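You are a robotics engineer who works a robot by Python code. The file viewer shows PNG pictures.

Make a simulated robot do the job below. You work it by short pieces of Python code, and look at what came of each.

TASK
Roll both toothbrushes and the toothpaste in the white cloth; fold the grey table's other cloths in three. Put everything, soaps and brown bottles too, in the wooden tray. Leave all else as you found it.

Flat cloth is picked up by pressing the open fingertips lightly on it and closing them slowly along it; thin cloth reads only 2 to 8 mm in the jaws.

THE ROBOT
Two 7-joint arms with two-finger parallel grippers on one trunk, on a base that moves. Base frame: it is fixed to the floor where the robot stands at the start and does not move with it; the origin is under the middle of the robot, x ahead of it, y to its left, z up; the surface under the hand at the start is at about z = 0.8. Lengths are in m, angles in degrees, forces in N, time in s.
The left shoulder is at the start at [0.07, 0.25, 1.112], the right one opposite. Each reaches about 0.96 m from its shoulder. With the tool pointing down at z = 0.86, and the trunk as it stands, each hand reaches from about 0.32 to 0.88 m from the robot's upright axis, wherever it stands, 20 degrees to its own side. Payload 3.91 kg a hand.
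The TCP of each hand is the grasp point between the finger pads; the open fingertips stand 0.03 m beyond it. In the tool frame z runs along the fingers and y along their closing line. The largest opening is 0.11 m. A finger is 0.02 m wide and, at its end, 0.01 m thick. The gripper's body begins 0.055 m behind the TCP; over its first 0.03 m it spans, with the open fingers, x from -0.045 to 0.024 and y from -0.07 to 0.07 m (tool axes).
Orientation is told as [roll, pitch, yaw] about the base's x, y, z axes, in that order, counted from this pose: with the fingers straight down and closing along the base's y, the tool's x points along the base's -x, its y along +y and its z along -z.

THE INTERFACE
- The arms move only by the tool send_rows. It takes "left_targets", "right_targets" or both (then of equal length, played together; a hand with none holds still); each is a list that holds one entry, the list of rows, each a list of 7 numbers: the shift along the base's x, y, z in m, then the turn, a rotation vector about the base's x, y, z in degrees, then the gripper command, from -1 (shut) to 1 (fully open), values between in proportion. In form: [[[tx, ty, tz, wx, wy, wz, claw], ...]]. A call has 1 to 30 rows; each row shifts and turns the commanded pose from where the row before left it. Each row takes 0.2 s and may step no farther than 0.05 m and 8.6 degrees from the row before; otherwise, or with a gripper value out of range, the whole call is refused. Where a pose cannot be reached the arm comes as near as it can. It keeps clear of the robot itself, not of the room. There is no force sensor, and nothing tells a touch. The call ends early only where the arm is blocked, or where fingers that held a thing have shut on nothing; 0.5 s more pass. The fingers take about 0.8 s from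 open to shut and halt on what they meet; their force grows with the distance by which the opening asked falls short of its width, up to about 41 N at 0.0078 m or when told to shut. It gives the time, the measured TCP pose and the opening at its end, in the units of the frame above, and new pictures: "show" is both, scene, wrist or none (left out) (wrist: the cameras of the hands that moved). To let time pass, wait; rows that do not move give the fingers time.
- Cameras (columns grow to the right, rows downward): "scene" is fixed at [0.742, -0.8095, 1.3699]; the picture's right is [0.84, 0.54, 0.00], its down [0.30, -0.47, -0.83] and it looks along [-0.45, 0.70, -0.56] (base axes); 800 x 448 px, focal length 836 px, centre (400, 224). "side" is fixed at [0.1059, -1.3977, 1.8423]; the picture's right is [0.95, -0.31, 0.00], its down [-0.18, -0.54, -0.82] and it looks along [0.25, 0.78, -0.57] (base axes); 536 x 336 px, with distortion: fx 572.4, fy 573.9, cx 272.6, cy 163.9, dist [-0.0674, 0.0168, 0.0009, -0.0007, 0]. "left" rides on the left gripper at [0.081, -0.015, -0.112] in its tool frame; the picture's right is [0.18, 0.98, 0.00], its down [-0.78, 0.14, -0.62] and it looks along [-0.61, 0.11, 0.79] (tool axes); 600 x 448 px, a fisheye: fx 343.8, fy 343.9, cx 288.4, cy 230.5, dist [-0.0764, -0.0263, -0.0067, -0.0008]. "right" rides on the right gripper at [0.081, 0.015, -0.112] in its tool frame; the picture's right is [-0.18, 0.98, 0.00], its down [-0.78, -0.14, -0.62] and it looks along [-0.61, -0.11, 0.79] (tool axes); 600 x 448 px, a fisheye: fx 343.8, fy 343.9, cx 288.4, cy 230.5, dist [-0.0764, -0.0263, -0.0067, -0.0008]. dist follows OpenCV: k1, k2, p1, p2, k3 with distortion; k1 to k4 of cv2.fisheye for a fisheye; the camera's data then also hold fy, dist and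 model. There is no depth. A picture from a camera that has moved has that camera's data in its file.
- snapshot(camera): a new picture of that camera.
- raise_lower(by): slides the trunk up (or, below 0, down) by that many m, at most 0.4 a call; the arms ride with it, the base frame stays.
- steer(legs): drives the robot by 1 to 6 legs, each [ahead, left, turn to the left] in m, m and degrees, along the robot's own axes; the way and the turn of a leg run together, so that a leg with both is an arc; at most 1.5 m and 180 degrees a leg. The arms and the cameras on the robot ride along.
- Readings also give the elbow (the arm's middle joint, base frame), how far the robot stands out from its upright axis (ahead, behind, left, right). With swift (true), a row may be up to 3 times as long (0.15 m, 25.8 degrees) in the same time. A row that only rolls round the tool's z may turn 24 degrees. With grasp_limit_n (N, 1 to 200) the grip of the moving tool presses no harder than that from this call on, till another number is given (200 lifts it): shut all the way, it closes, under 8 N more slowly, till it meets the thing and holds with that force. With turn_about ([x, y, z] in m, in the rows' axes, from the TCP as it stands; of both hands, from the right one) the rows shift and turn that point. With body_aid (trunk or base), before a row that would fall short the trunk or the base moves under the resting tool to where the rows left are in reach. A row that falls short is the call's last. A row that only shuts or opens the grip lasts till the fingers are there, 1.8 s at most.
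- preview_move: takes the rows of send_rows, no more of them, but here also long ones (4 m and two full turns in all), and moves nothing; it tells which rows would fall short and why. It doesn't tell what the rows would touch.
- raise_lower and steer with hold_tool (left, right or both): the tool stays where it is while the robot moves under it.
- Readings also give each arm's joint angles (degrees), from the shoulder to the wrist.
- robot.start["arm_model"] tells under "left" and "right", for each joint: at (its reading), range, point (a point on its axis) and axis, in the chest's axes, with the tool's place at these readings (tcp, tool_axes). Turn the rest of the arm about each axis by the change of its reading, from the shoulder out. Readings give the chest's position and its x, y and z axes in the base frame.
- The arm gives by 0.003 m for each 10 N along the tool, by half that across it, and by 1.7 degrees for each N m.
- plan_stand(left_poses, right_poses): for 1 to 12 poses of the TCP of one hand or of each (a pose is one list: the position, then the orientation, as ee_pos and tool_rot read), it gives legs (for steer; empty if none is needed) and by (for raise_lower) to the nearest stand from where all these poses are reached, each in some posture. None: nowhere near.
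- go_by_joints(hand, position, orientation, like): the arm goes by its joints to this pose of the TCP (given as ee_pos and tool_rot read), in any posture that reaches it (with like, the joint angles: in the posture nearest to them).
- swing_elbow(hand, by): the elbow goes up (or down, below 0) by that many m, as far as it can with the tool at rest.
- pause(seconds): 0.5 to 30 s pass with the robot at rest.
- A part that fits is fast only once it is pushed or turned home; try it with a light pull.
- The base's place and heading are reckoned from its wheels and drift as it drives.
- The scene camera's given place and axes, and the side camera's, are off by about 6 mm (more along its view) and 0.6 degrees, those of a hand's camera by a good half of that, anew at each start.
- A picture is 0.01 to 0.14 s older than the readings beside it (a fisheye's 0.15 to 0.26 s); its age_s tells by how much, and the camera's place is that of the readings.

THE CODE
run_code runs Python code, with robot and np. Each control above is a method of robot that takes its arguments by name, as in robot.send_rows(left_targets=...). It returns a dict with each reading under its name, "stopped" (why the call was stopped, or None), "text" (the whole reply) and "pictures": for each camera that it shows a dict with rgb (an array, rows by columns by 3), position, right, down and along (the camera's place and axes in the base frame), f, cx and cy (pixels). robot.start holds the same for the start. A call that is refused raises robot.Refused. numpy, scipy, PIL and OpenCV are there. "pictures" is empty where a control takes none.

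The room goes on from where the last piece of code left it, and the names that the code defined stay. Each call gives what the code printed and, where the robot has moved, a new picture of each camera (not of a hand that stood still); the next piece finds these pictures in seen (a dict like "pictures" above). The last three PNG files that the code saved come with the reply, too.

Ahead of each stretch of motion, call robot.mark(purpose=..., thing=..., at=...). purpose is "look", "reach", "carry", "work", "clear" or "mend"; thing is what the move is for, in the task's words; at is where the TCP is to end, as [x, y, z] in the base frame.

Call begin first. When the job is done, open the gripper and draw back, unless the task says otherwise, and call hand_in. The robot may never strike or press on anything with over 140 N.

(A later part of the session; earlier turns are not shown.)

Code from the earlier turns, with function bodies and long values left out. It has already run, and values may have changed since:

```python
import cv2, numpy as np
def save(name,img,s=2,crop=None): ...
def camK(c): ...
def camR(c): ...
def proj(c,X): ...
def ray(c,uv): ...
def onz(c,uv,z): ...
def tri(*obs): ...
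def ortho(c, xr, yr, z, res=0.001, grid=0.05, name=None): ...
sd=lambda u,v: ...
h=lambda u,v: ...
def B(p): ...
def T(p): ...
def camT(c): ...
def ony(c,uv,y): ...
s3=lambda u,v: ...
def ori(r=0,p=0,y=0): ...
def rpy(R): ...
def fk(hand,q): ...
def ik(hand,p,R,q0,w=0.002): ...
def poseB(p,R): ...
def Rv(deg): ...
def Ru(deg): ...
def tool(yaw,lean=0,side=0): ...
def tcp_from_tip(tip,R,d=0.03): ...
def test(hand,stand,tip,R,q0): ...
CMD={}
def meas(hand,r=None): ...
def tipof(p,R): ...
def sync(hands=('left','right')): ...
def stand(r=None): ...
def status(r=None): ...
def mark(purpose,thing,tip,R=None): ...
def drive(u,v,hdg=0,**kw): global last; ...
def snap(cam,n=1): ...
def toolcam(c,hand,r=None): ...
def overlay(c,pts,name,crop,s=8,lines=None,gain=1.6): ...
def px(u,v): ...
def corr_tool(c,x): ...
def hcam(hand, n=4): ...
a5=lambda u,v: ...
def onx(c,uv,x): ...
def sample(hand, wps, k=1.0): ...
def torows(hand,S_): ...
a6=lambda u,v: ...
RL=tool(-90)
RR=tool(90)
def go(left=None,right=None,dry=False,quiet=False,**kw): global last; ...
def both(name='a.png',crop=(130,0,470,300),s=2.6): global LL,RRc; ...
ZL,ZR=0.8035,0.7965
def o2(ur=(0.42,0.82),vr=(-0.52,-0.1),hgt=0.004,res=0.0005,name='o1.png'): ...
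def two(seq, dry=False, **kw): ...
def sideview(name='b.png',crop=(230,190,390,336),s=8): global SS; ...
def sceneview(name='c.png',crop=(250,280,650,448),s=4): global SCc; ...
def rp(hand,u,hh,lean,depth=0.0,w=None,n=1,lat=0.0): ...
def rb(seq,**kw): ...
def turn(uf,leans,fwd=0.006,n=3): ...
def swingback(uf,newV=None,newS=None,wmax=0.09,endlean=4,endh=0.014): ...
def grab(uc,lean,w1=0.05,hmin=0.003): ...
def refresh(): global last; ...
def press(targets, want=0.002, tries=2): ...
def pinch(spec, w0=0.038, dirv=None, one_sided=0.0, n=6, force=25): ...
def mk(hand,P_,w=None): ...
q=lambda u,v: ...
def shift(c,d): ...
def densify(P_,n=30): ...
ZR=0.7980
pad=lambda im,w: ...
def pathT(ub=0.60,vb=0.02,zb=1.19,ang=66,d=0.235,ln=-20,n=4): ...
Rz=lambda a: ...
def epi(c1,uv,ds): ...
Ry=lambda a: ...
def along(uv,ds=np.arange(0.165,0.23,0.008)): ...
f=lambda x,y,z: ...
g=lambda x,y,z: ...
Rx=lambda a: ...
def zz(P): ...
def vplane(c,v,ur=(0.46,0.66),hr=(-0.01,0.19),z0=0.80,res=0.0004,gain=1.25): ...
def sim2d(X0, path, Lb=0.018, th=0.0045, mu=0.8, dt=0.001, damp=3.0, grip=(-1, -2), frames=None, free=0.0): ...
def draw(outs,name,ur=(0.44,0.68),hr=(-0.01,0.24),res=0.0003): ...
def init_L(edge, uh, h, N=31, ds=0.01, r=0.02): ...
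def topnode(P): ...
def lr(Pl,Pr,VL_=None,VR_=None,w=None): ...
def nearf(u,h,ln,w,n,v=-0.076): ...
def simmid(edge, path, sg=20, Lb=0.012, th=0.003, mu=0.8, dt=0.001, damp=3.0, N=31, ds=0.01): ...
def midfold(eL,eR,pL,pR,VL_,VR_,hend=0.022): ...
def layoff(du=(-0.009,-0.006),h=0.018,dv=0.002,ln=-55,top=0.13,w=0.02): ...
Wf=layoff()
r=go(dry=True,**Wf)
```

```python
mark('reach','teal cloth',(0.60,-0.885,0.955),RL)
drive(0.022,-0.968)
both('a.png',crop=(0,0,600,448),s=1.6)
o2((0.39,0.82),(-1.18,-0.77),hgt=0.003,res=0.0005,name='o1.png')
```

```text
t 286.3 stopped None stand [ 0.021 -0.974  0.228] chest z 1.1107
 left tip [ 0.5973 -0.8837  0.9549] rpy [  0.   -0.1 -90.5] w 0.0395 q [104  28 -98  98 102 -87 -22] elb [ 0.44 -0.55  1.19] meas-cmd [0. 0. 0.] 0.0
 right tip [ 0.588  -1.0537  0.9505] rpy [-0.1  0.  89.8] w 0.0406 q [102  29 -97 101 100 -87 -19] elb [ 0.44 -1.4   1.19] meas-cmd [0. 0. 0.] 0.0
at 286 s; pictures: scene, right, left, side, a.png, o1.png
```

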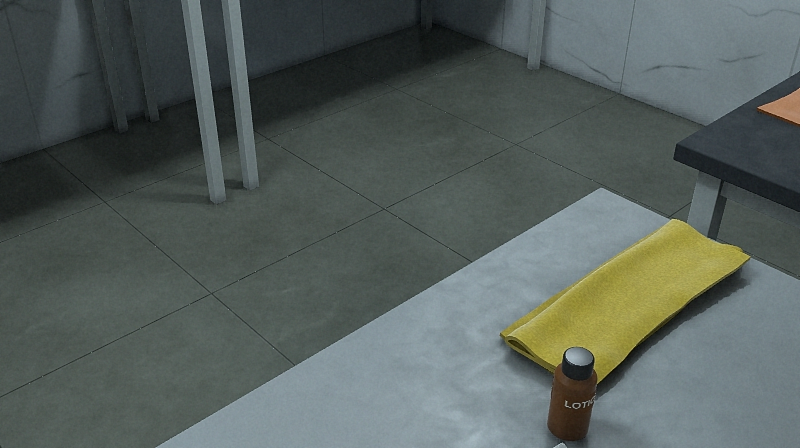

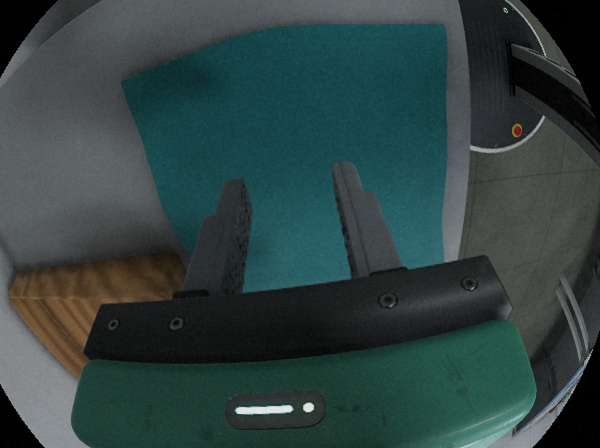

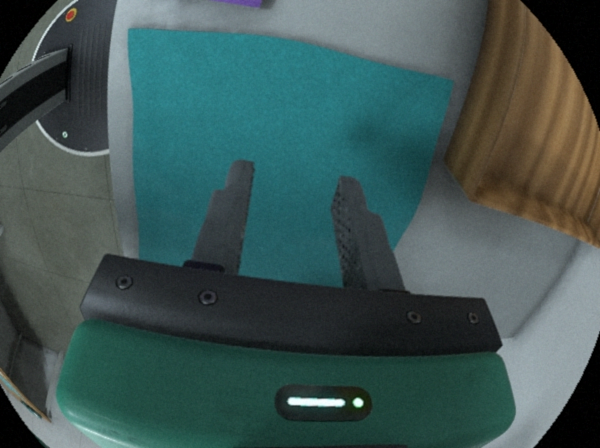

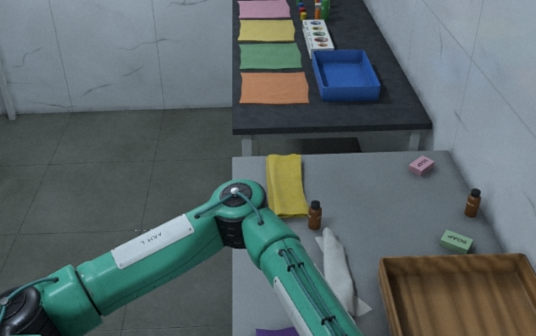

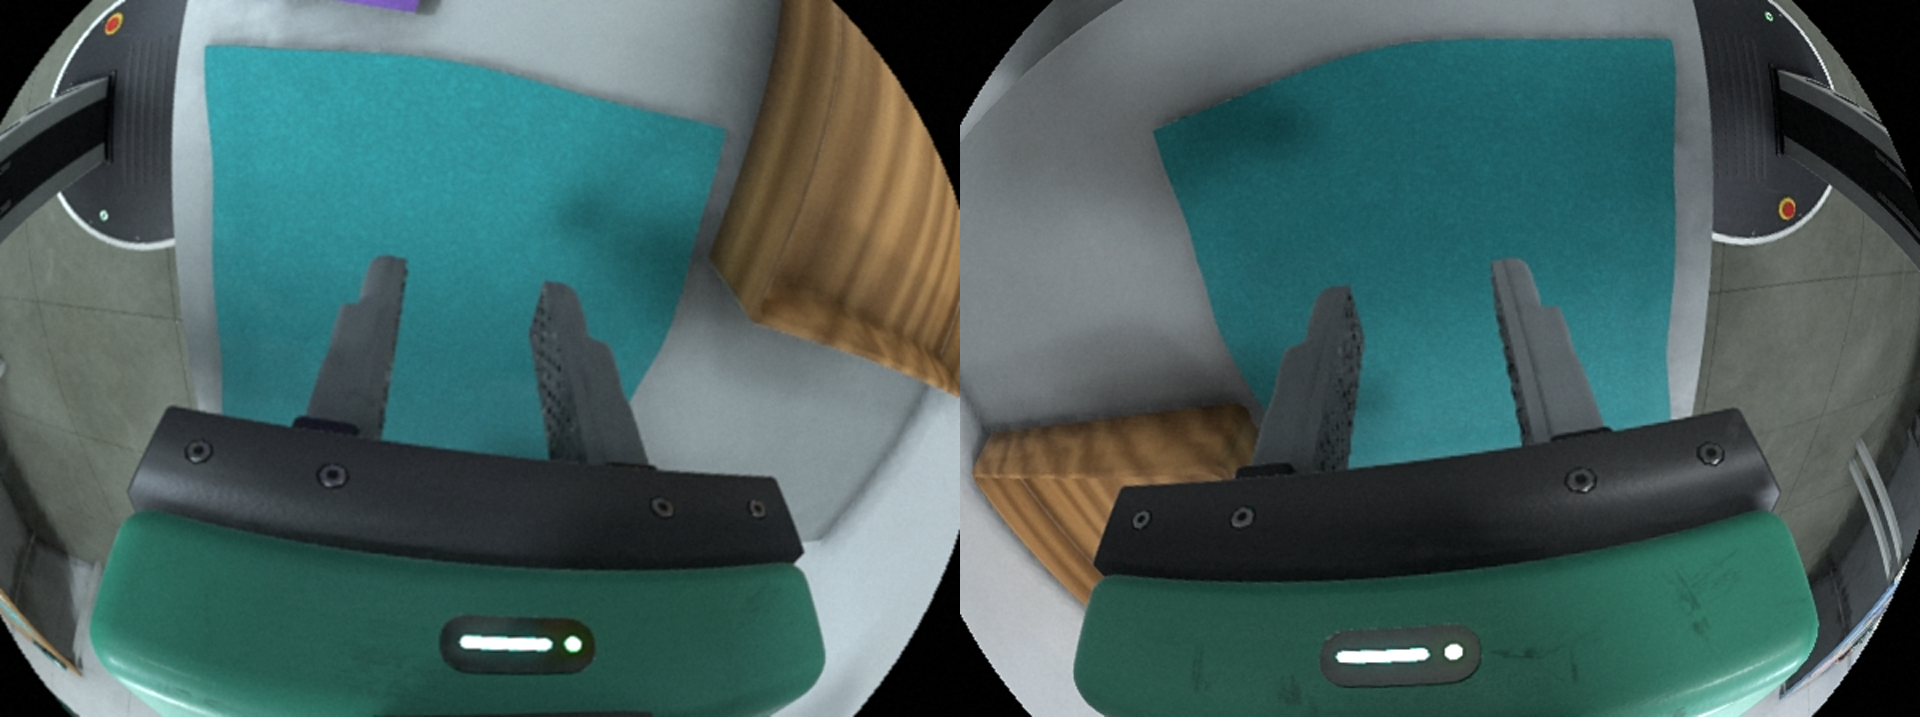

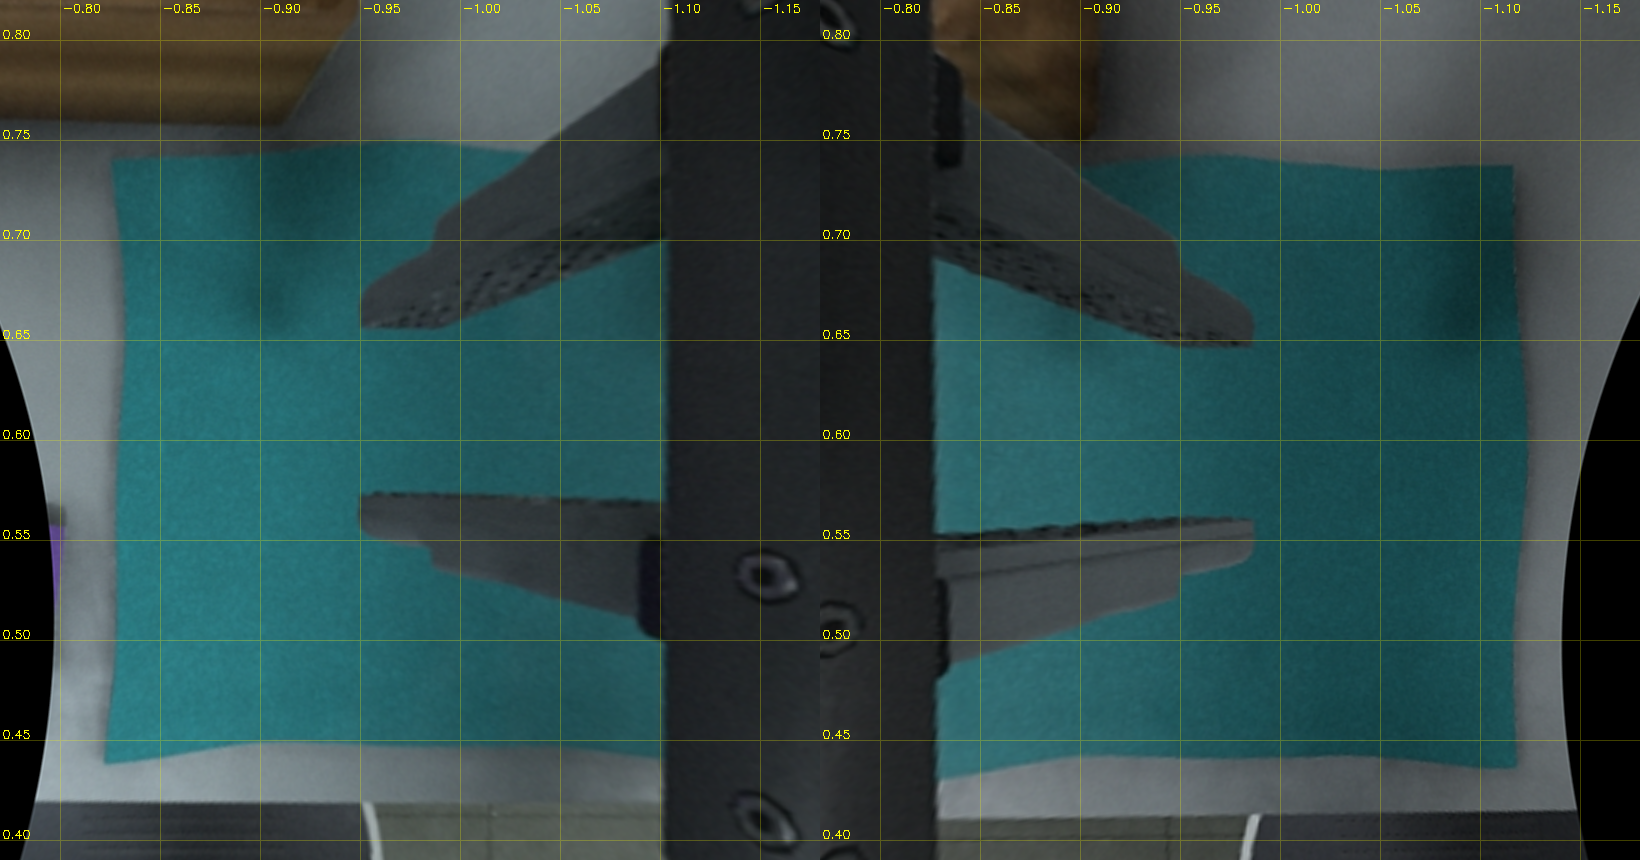

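```python
VL,VR=-0.872,-1.078
mark('reach','teal cloth',(0.645,VL,ZL),RL)
go(left=[((0.642,VL,0.855),RL,0.04,4),((0.645,VL,ZL+0.009),None,None,3),((0.645,VL,ZL+0.001),None,None,2)],
   right=[((0.635,VR,0.85),RR,0.04,4),((0.638,VR,ZR+0.007),None,None,3),((0.638,VR,ZR-0.0005),None,None,2)],quiet=True)
press(['left','right'],want=0.0025)
dz=[(meas(h)[0]-CMD[h][0])[2] for h in ('left','right')];print(dz)
if min(dz)>0.0015:
    pinch({'left':(0,0,0),'right':(0,0,0)},w0=0.04,n=6,force=25)
both('a.png',crop=(60,0,540,330),s=2)
o2((0.39,0.82),(-1.18,-0.77),hgt=0.001,res=0.0005,name='o1.png')
```

```text
t 288.5 stopped None stand [ 0.021 -0.974  0.228] chest z 1.1109
 left tip [ 0.6449 -0.8729  0.8071] rpy [  0.   -0.1 -90. ] w 0.0395 q [  92   26 -105   89   92  -76  -28] elb [ 0.46 -0.56  1.12] meas-cmd [-0.0001 -0.0009  0.0026] 0.1
 right tip [ 0.6384 -1.0794  0.7998] rpy [-0.3 -0.3 89.8] w 0.0403 q [  90   28 -103   91   90  -76  -27] elb [ 0.45 -1.39  1.11] meas-cmd [ 0.0002 -0.0015  0.0023] 0.5
[np.float64(0.0025999999999998247), np.float64(0.0022999999999997467)]
t 291.1 stopped None stand [ 0.021 -0.974  0.228] chest z 1.1107
 left tip [ 0.6447 -0.8738  0.8075] rpy [  0.   -0.1 -89.9] w 0.0044 q [  92   26 -105   89   92  -76  -28] elb [ 0.46 -0.56  1.12] meas-cmd [-0.0003 -0.0017  0.003 ] 0.2
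 right tip [ 0.6384 -1.0787  0.8   ] rpy [-0.3 -0.5 89.8] w 0.0042 q [  90   28 -103   91   90  -76  -27] elb [ 0.45 -1.39  1.11] meas-cmd [ 0.0003 -0.001   0.0025] 0.6
at 291 s; pictures: scene, right, left, side, a.png, o1.png
```

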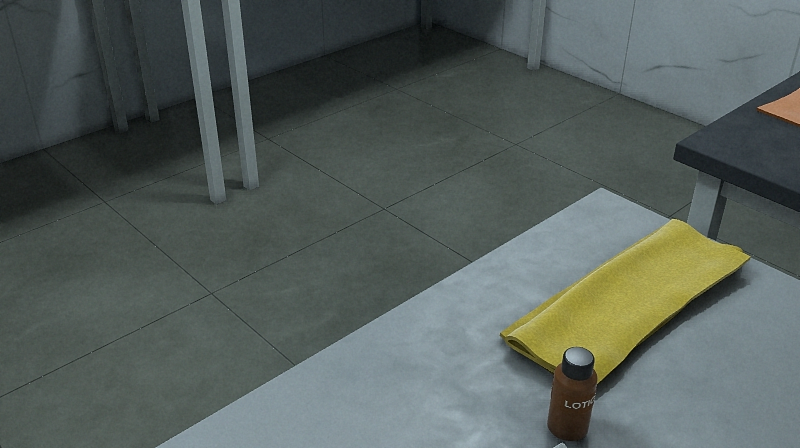

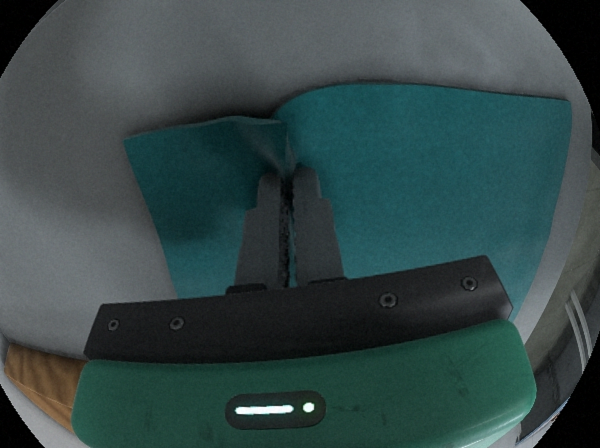

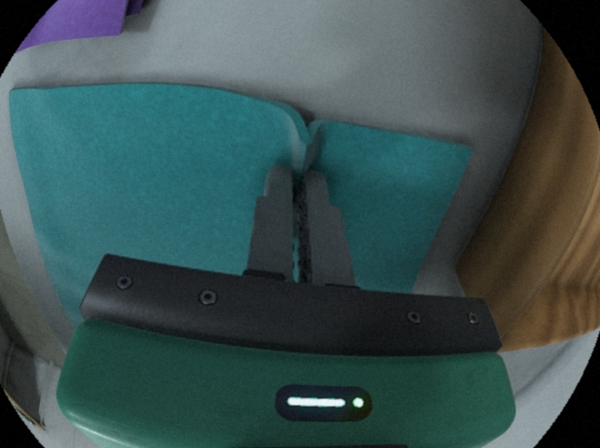

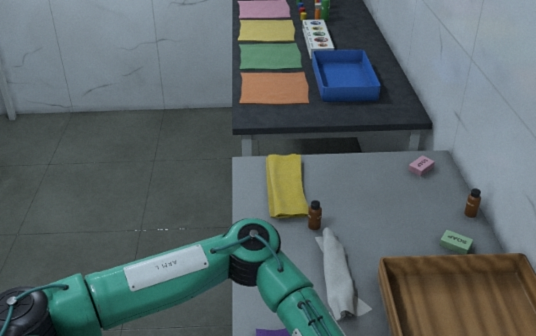

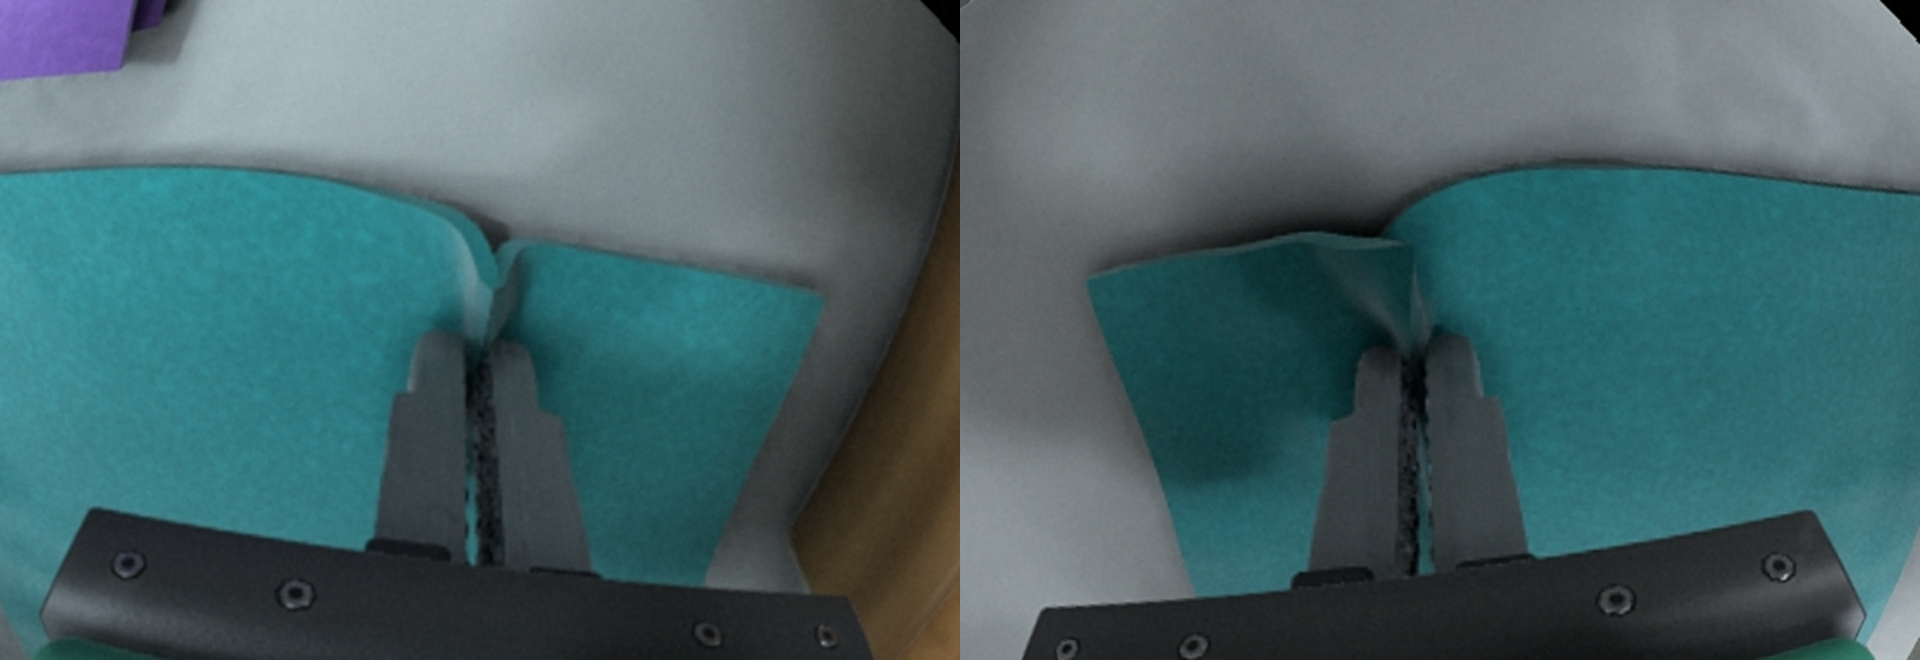

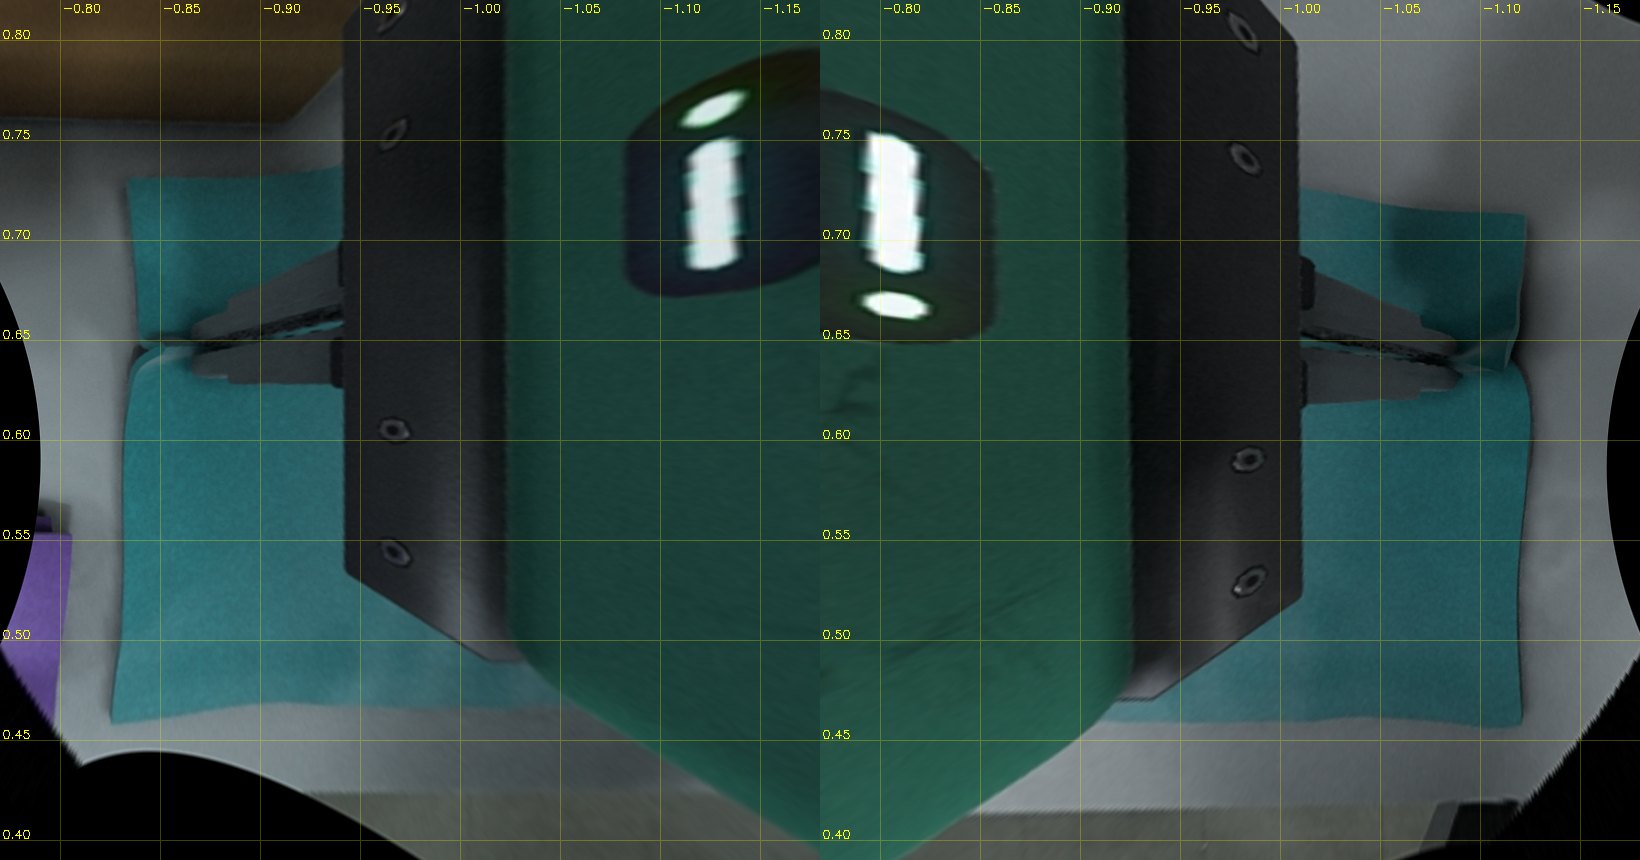

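```python
Wf=midfold(0.461,0.455,0.645,0.638,VL+0.0005,VR-0.0005)
for hd,e in (('left',0.461),('right',0.455)):
    t,R_,w_,n_=Wf[hd][-1];Wf[hd][-1]=((e+0.020,t[1],t[2]-0.001),R_,w_,n_)
r=go(dry=True,**Wf)
if 'every row' in r['text']:
    mark('work','teal cloth',Wf['left'][-1][0],Wf['left'][-1][1])
    go(**Wf)
    both('a.png',crop=(100,0,500,330),s=2.4)
    o2((0.40,0.66),(-1.18,-0.77),hgt=0.006,res=0.0005,name='o1.png')
```

```text
19 rows: every row is in reach
t 295.9 stopped None stand [ 0.021 -0.974  0.228] chest z 1.1102
 left tip [ 0.481  -0.8729  0.8252] rpy [ 51.9  -0.1 -90.2] w 0.0042 q [  90   26 -122  140   19  -98   34] elb [ 0.45 -0.56  1.1 ] meas-cmd [ 0.     -0.0013 -0.0003] 0.2
 right tip [ 0.4755 -1.0801  0.8187] rpy [-51.8  -0.3  90.2] w 0.0039 q [  86   29 -122  141   16  -99   31] elb [ 0.45 -1.4   1.08] meas-cmd [ 0.0005 -0.0018 -0.0002] 0.4
at 296 s; pictures: scene, right, left, side, a.png, o1.png
```

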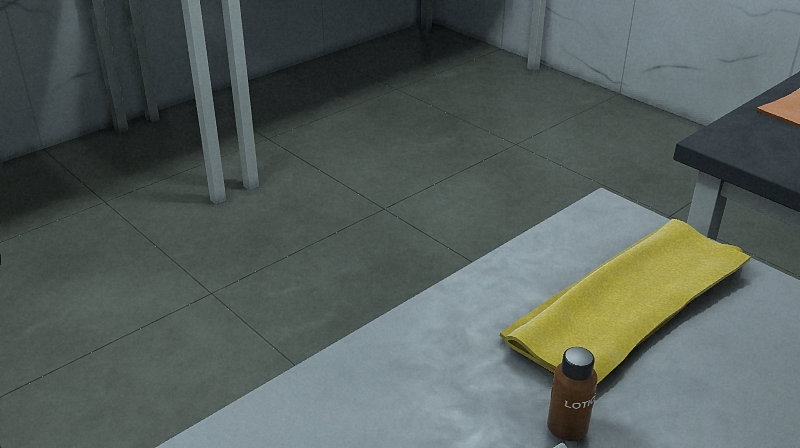

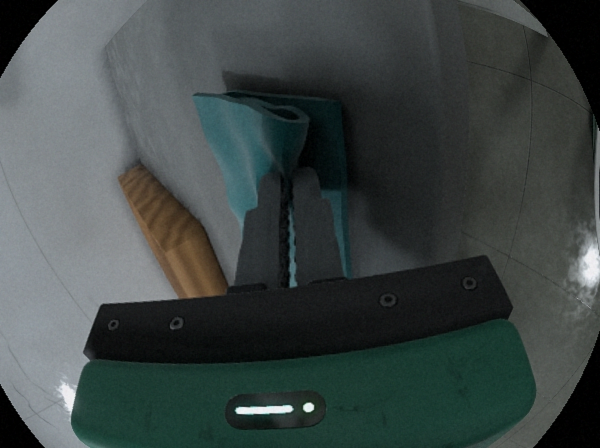

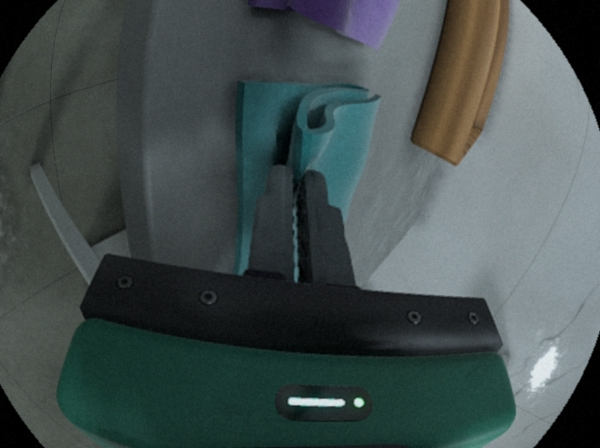

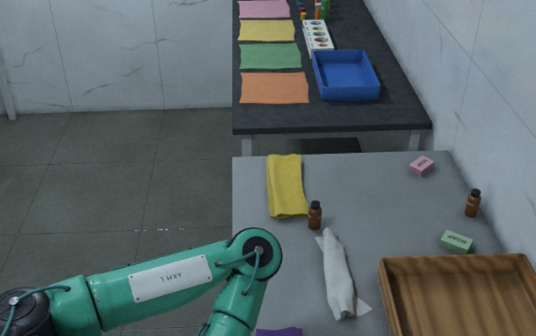

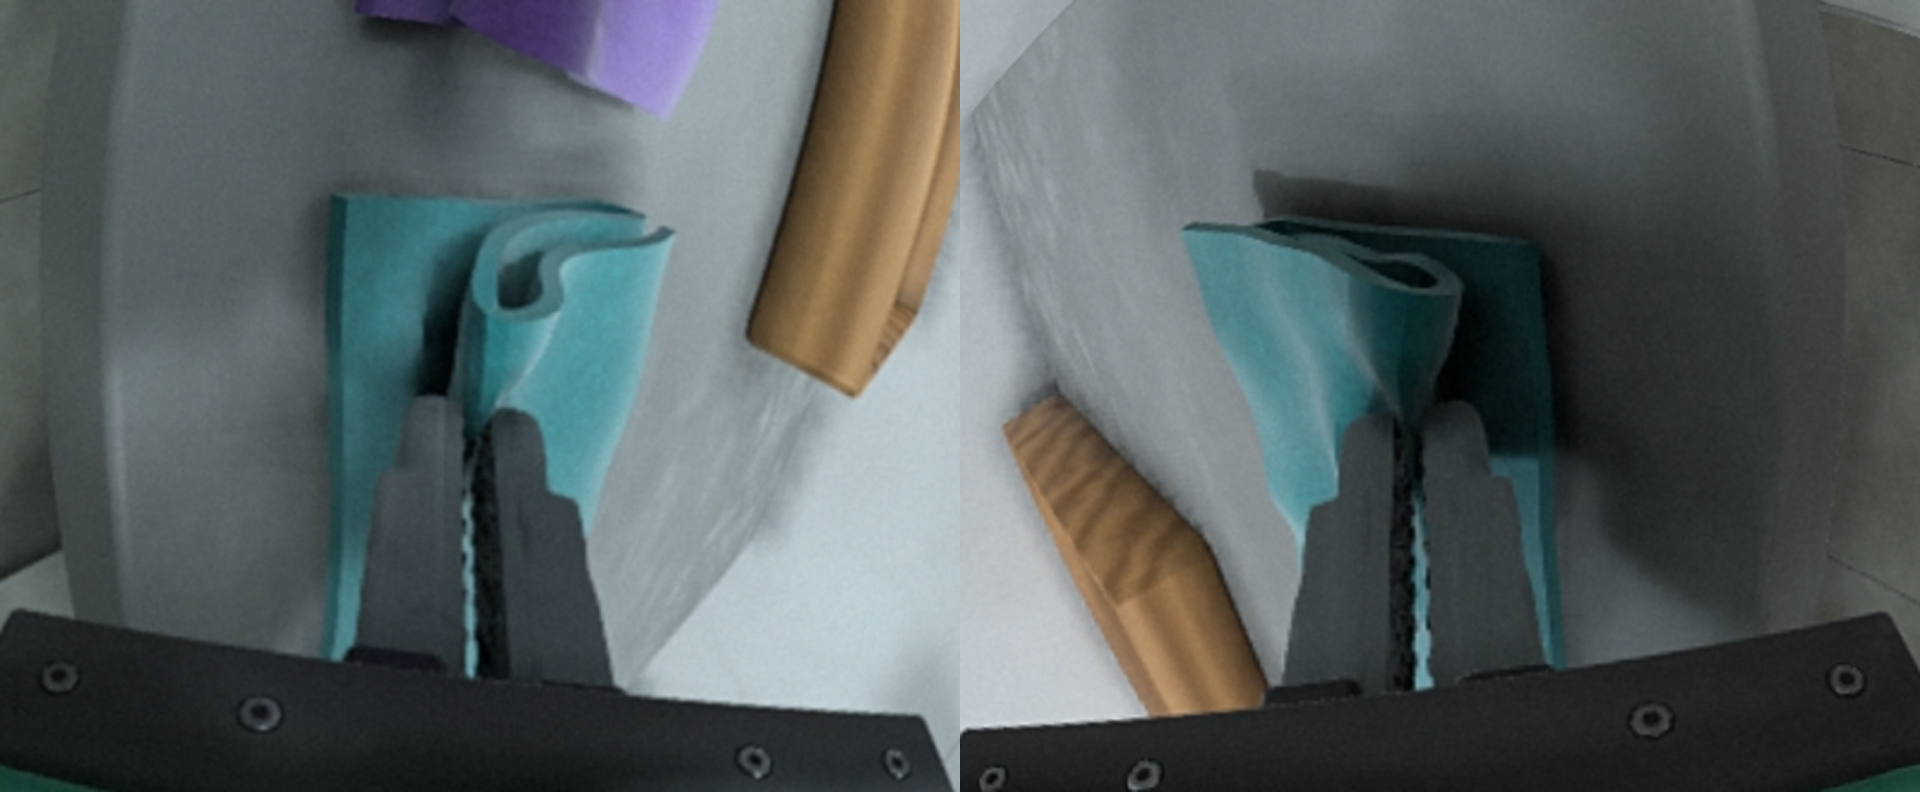

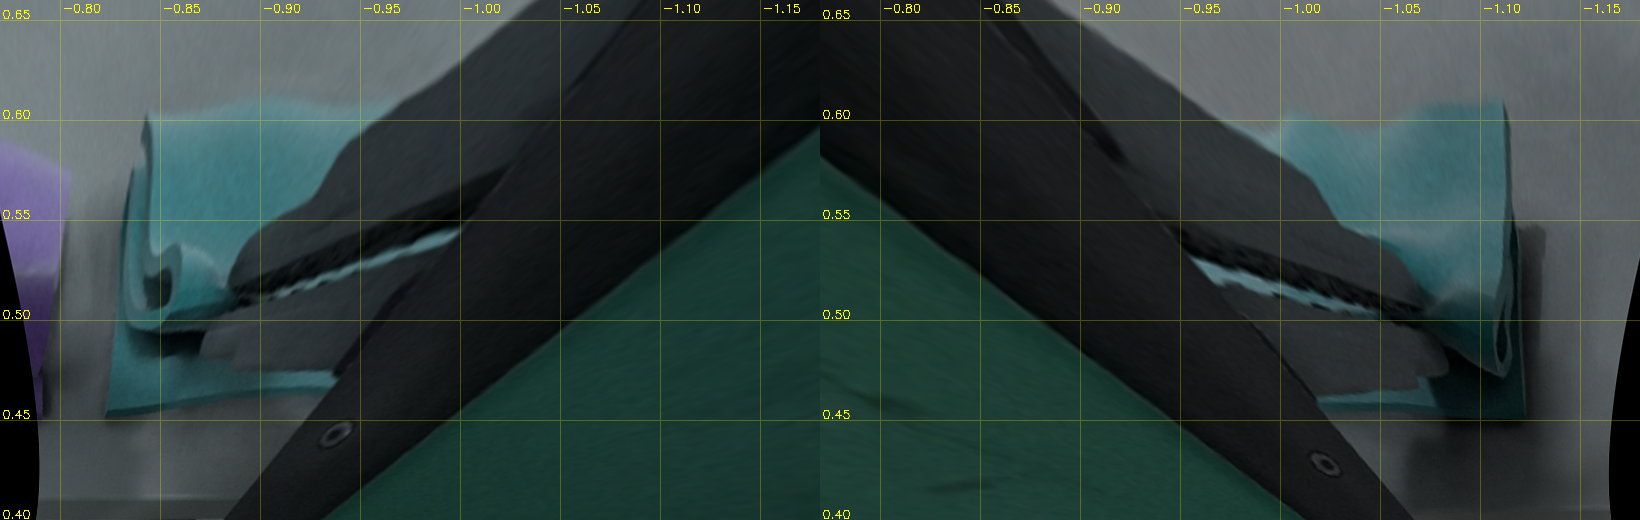

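```python
Wf=layoff(du=(-0.008,-0.003),h=0.018,dv=0.001)
R0=tool(0)
Wf['left']=Wf['left'][:3]+[((0.465,-0.871,ZL+0.07),tool(-85,-40),0.055,3),((0.49,-0.871,ZL+0.105),tool(-50,-15),None,5),((0.51,-0.872,ZL+0.11),R0,None,6)]
Wf['right']=Wf['right'][:3]+[((0.462,-1.079,ZR+0.07),tool(85,-40),0.055,3),((0.485,-1.079,ZR+0.105),tool(50,-15),None,5),((0.503,-1.078,ZR+0.11),R0,None,6)]
r=go(dry=True,**Wf)
if 'every row' in r['text']:
    mark('clear','teal cloth',Wf['left'][-1][0],R0)
    go(**Wf)
    both('a.png',crop=(60,0,540,330),s=2)
    o2((0.40,0.66),(-1.18,-0.77),hgt=0.008,res=0.0005,name='o1.png')
```

```text
29 rows: left hand would fall short: row 11 (row 11: joint 4 at its end (1 is at the shoulder); short by 0.008 m and 2.0 degrees; another posture of the arm reaches the last pose; with body_aid the robot looks for a place from which the rows are in reach)
right hand would fall short: row 10, 11 (row 10: joint 4 at its end (1 is at the shoulder); short by 0.007 m and 0.0 degrees; another posture of the arm reaches the last pose; with body_aid the robot looks for a place from which the rows are in reach)
at 296 s; pictures: scene, side
```

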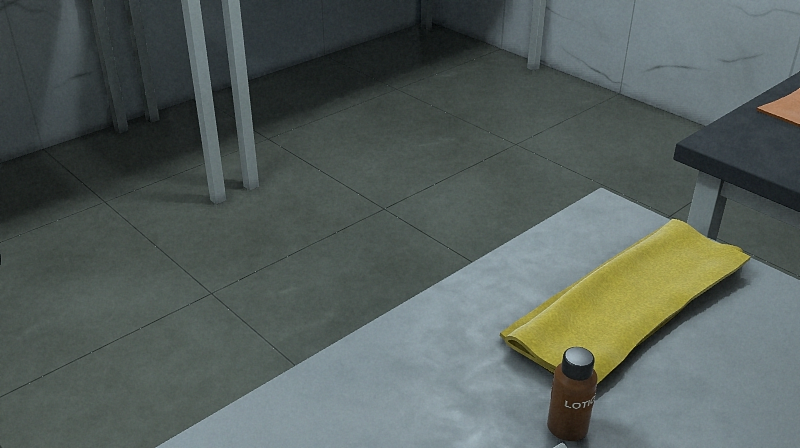

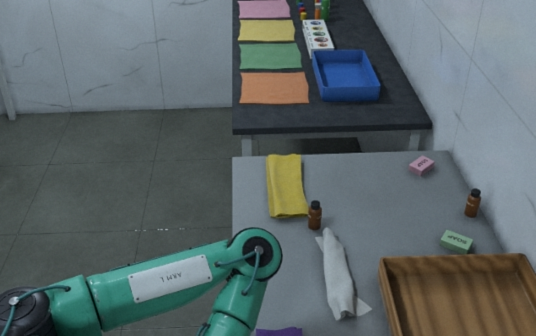

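```python
Wf=layoff(du=(-0.008,-0.003),h=0.018,dv=0.001,ln=-51)
for hd,sg,Z,uu in (('left',-1,ZL,0.51),('right',1,ZR,0.503)):
    t=Wf[hd][0][0]
    Wf[hd]=Wf[hd][:2]+[(t+[-0.012,0,0.02],tool(90*sg,-44),None,3),(t+[-0.008,0,0.055],tool(85*sg,-30),0.055,3),((uu-0.015,t[1],Z+0.105),tool(50*sg,-12),None,5),((uu,t[1],Z+0.11),R0,None,6)]
r=go(dry=True,**Wf)
if 'every row' in r['text']:
    mark('clear','teal cloth',Wf['left'][-1][0],R0)
    go(**Wf)
    both('a.png',crop=(60,0,540,330),s=2)
    o2((0.40,0.66),(-1.18,-0.77),hgt=0.008,res=0.0005,name='o1.png')
```

```text
29 rows: every row is in reach
t 302.2 stopped None stand [ 0.021 -0.974  0.228] chest z 1.1091
 left tip [ 0.5103 -0.8715  0.9131] rpy [0.1 0.  0.1] w 0.0546 q [ 96  34 -93 116  94 -88  81] elb [ 0.43 -0.51  1.15] meas-cmd [ 0.0003 -0.001  -0.0004] 0.2
 right tip [ 0.5039 -1.081   0.9075] rpy [-0.2  0.   0. ] w 0.0554 q [ 94  37 -91 118  93 -90  81] elb [ 0.42 -1.44  1.13] meas-cmd [ 0.0009 -0.0014 -0.0005] 0.2
at 302 s; pictures: scene, right, left, side, a.png, o1.png
```

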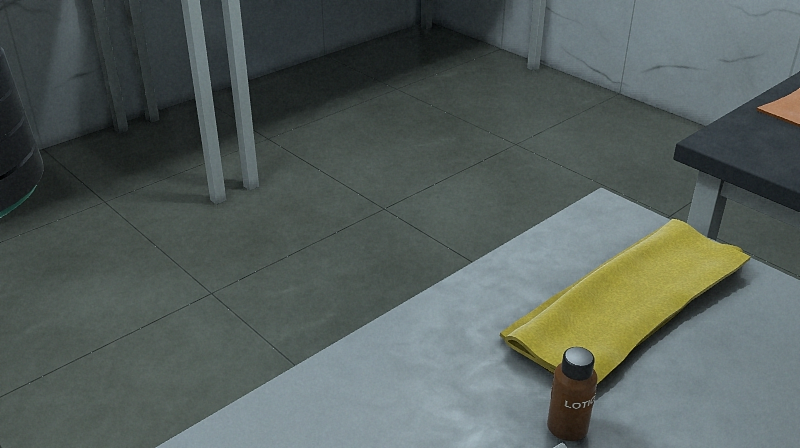

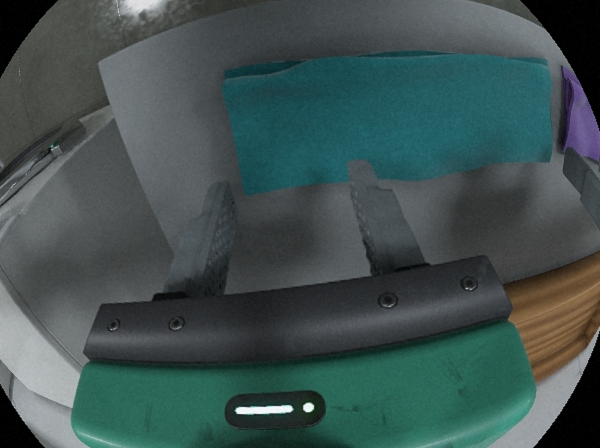

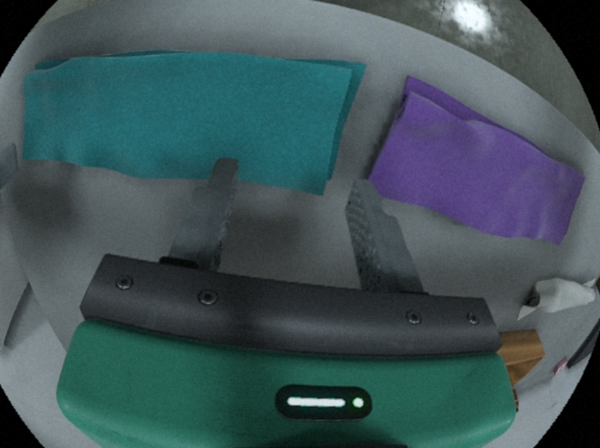

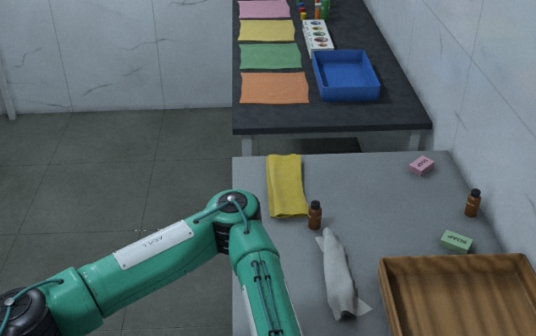

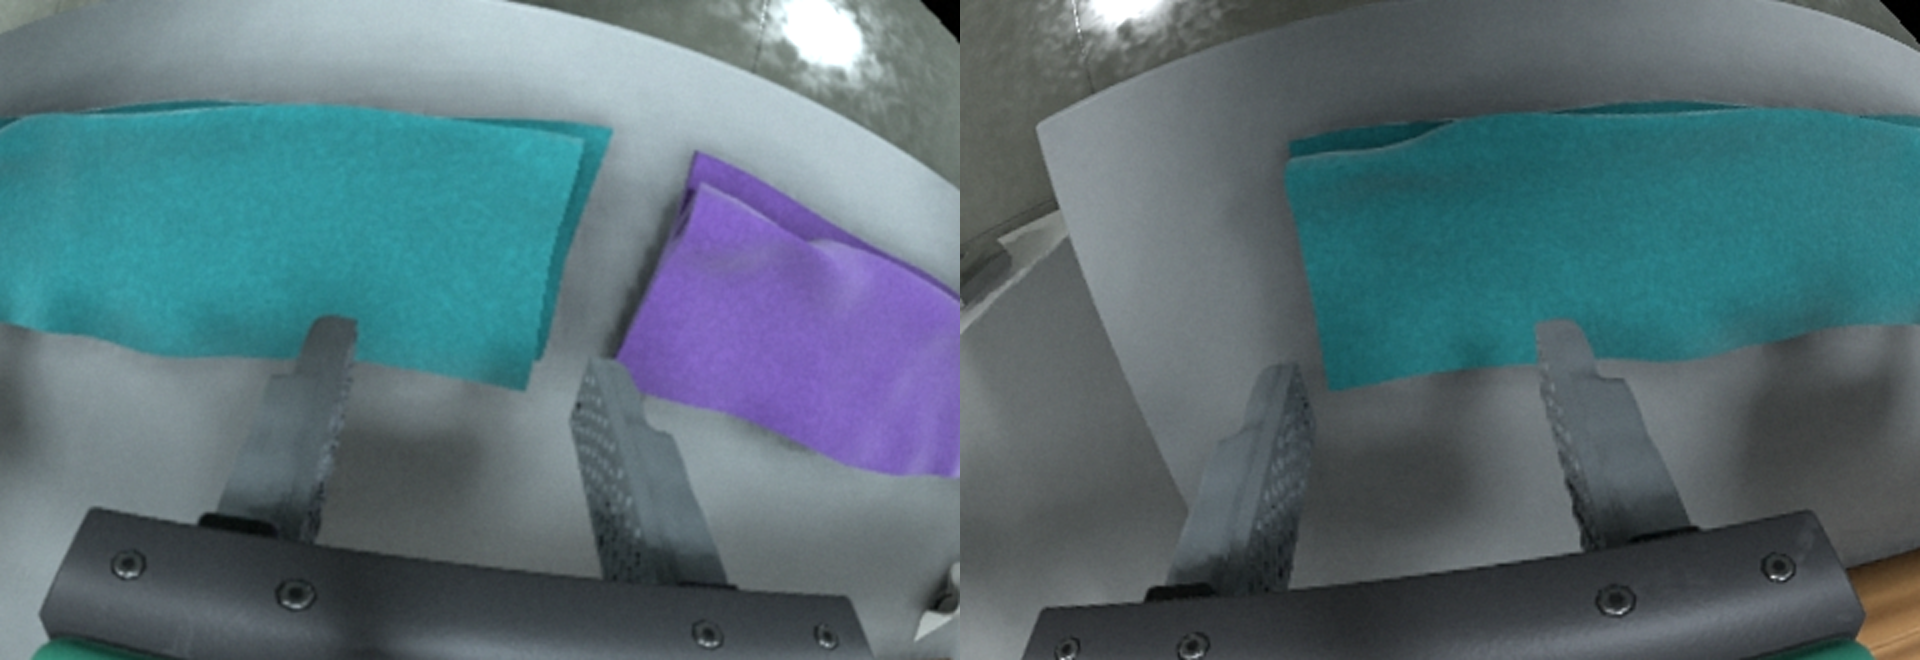

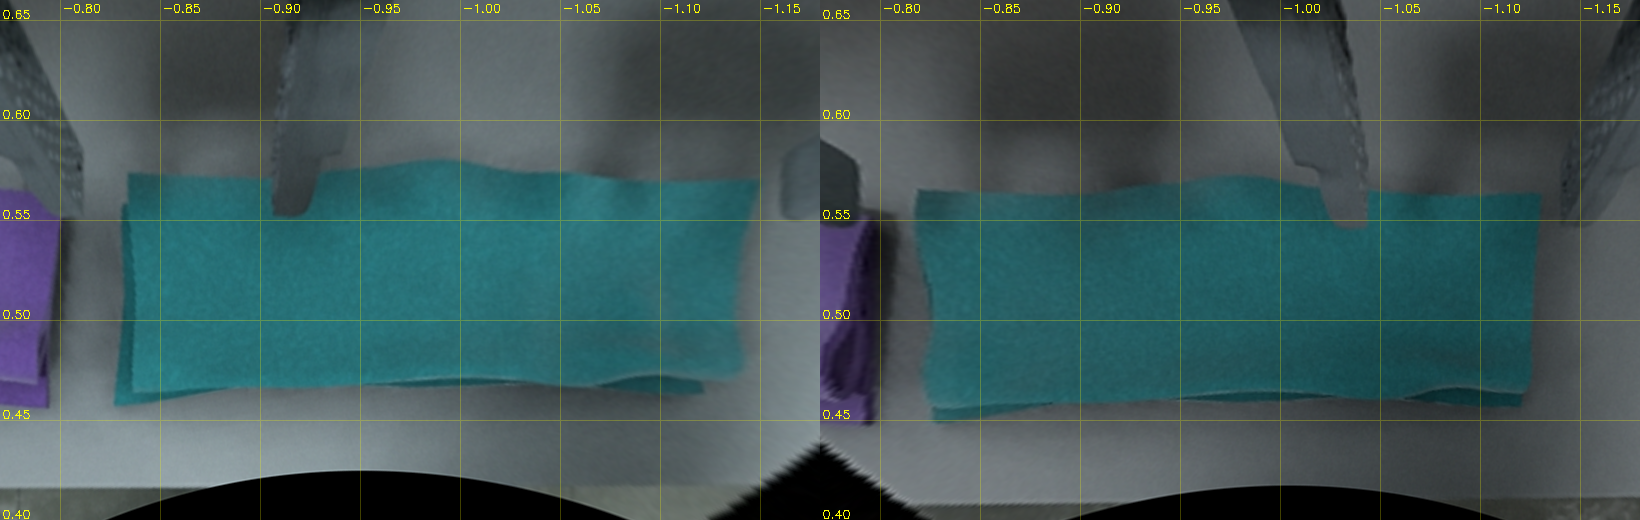

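```python
mark('reach','teal cloth',(0.514,-0.877,0.81),R0)
go(left=[((0.514,-0.877,0.83),R0,0.055,3),((0.514,-0.877,0.8105),None,None,3)],right=[((0.508,-1.07,0.85),R0,0.055,6)],quiet=True)
press(['left'],want=0.003)
go(left=[(tipof(*CMD['left'])+[0,0,0.0003],None,0.02,6),(None,None,0.0,2)],grasp_limit_n=25)
both('a.png',crop=(100,0,500,330),s=2.4)
```

```text
t 304.1 stopped None stand [ 0.021 -0.974  0.228] chest z 1.1105
 left tip [ 0.5139 -0.8779  0.8126] rpy [-0.  -0.2  0. ] w 0.0546 q [ 87  33 -99 114  83 -82  81] elb [ 0.43 -0.52  1.09] meas-cmd [-0.0002 -0.0009  0.003 ] 0.2
 right tip [ 0.5078 -1.0715  0.8499] rpy [-0.1  0.   0.1] w 0.0554 q [ 89  35 -95 116  86 -86  81] elb [ 0.43 -1.43  1.1 ] meas-cmd [-0.0002 -0.0015 -0.0001] 0.2
t 307.7 stopped None stand [ 0.021 -0.974  0.228] chest z 1.1105
 left tip [ 0.5149 -0.8786  0.8133] rpy [ 0.1 -0.1 -0.2] w 0.0135 q [ 87  33 -99 113  84 -82  81] elb [ 0.43 -0.52  1.09] meas-cmd [ 0.0008 -0.0016  0.0034] 0.2
 right tip [ 0.5078 -1.0712  0.8495] rpy [-0.1  0.   0.1] w 0.0554 q [ 89  35 -95 116  86 -86  82] elb [ 0.43 -1.43  1.1 ] meas-cmd [-0.0002 -0.0012 -0.0005] 0.2
at 308 s; pictures: scene, right, left, side, a.png
```

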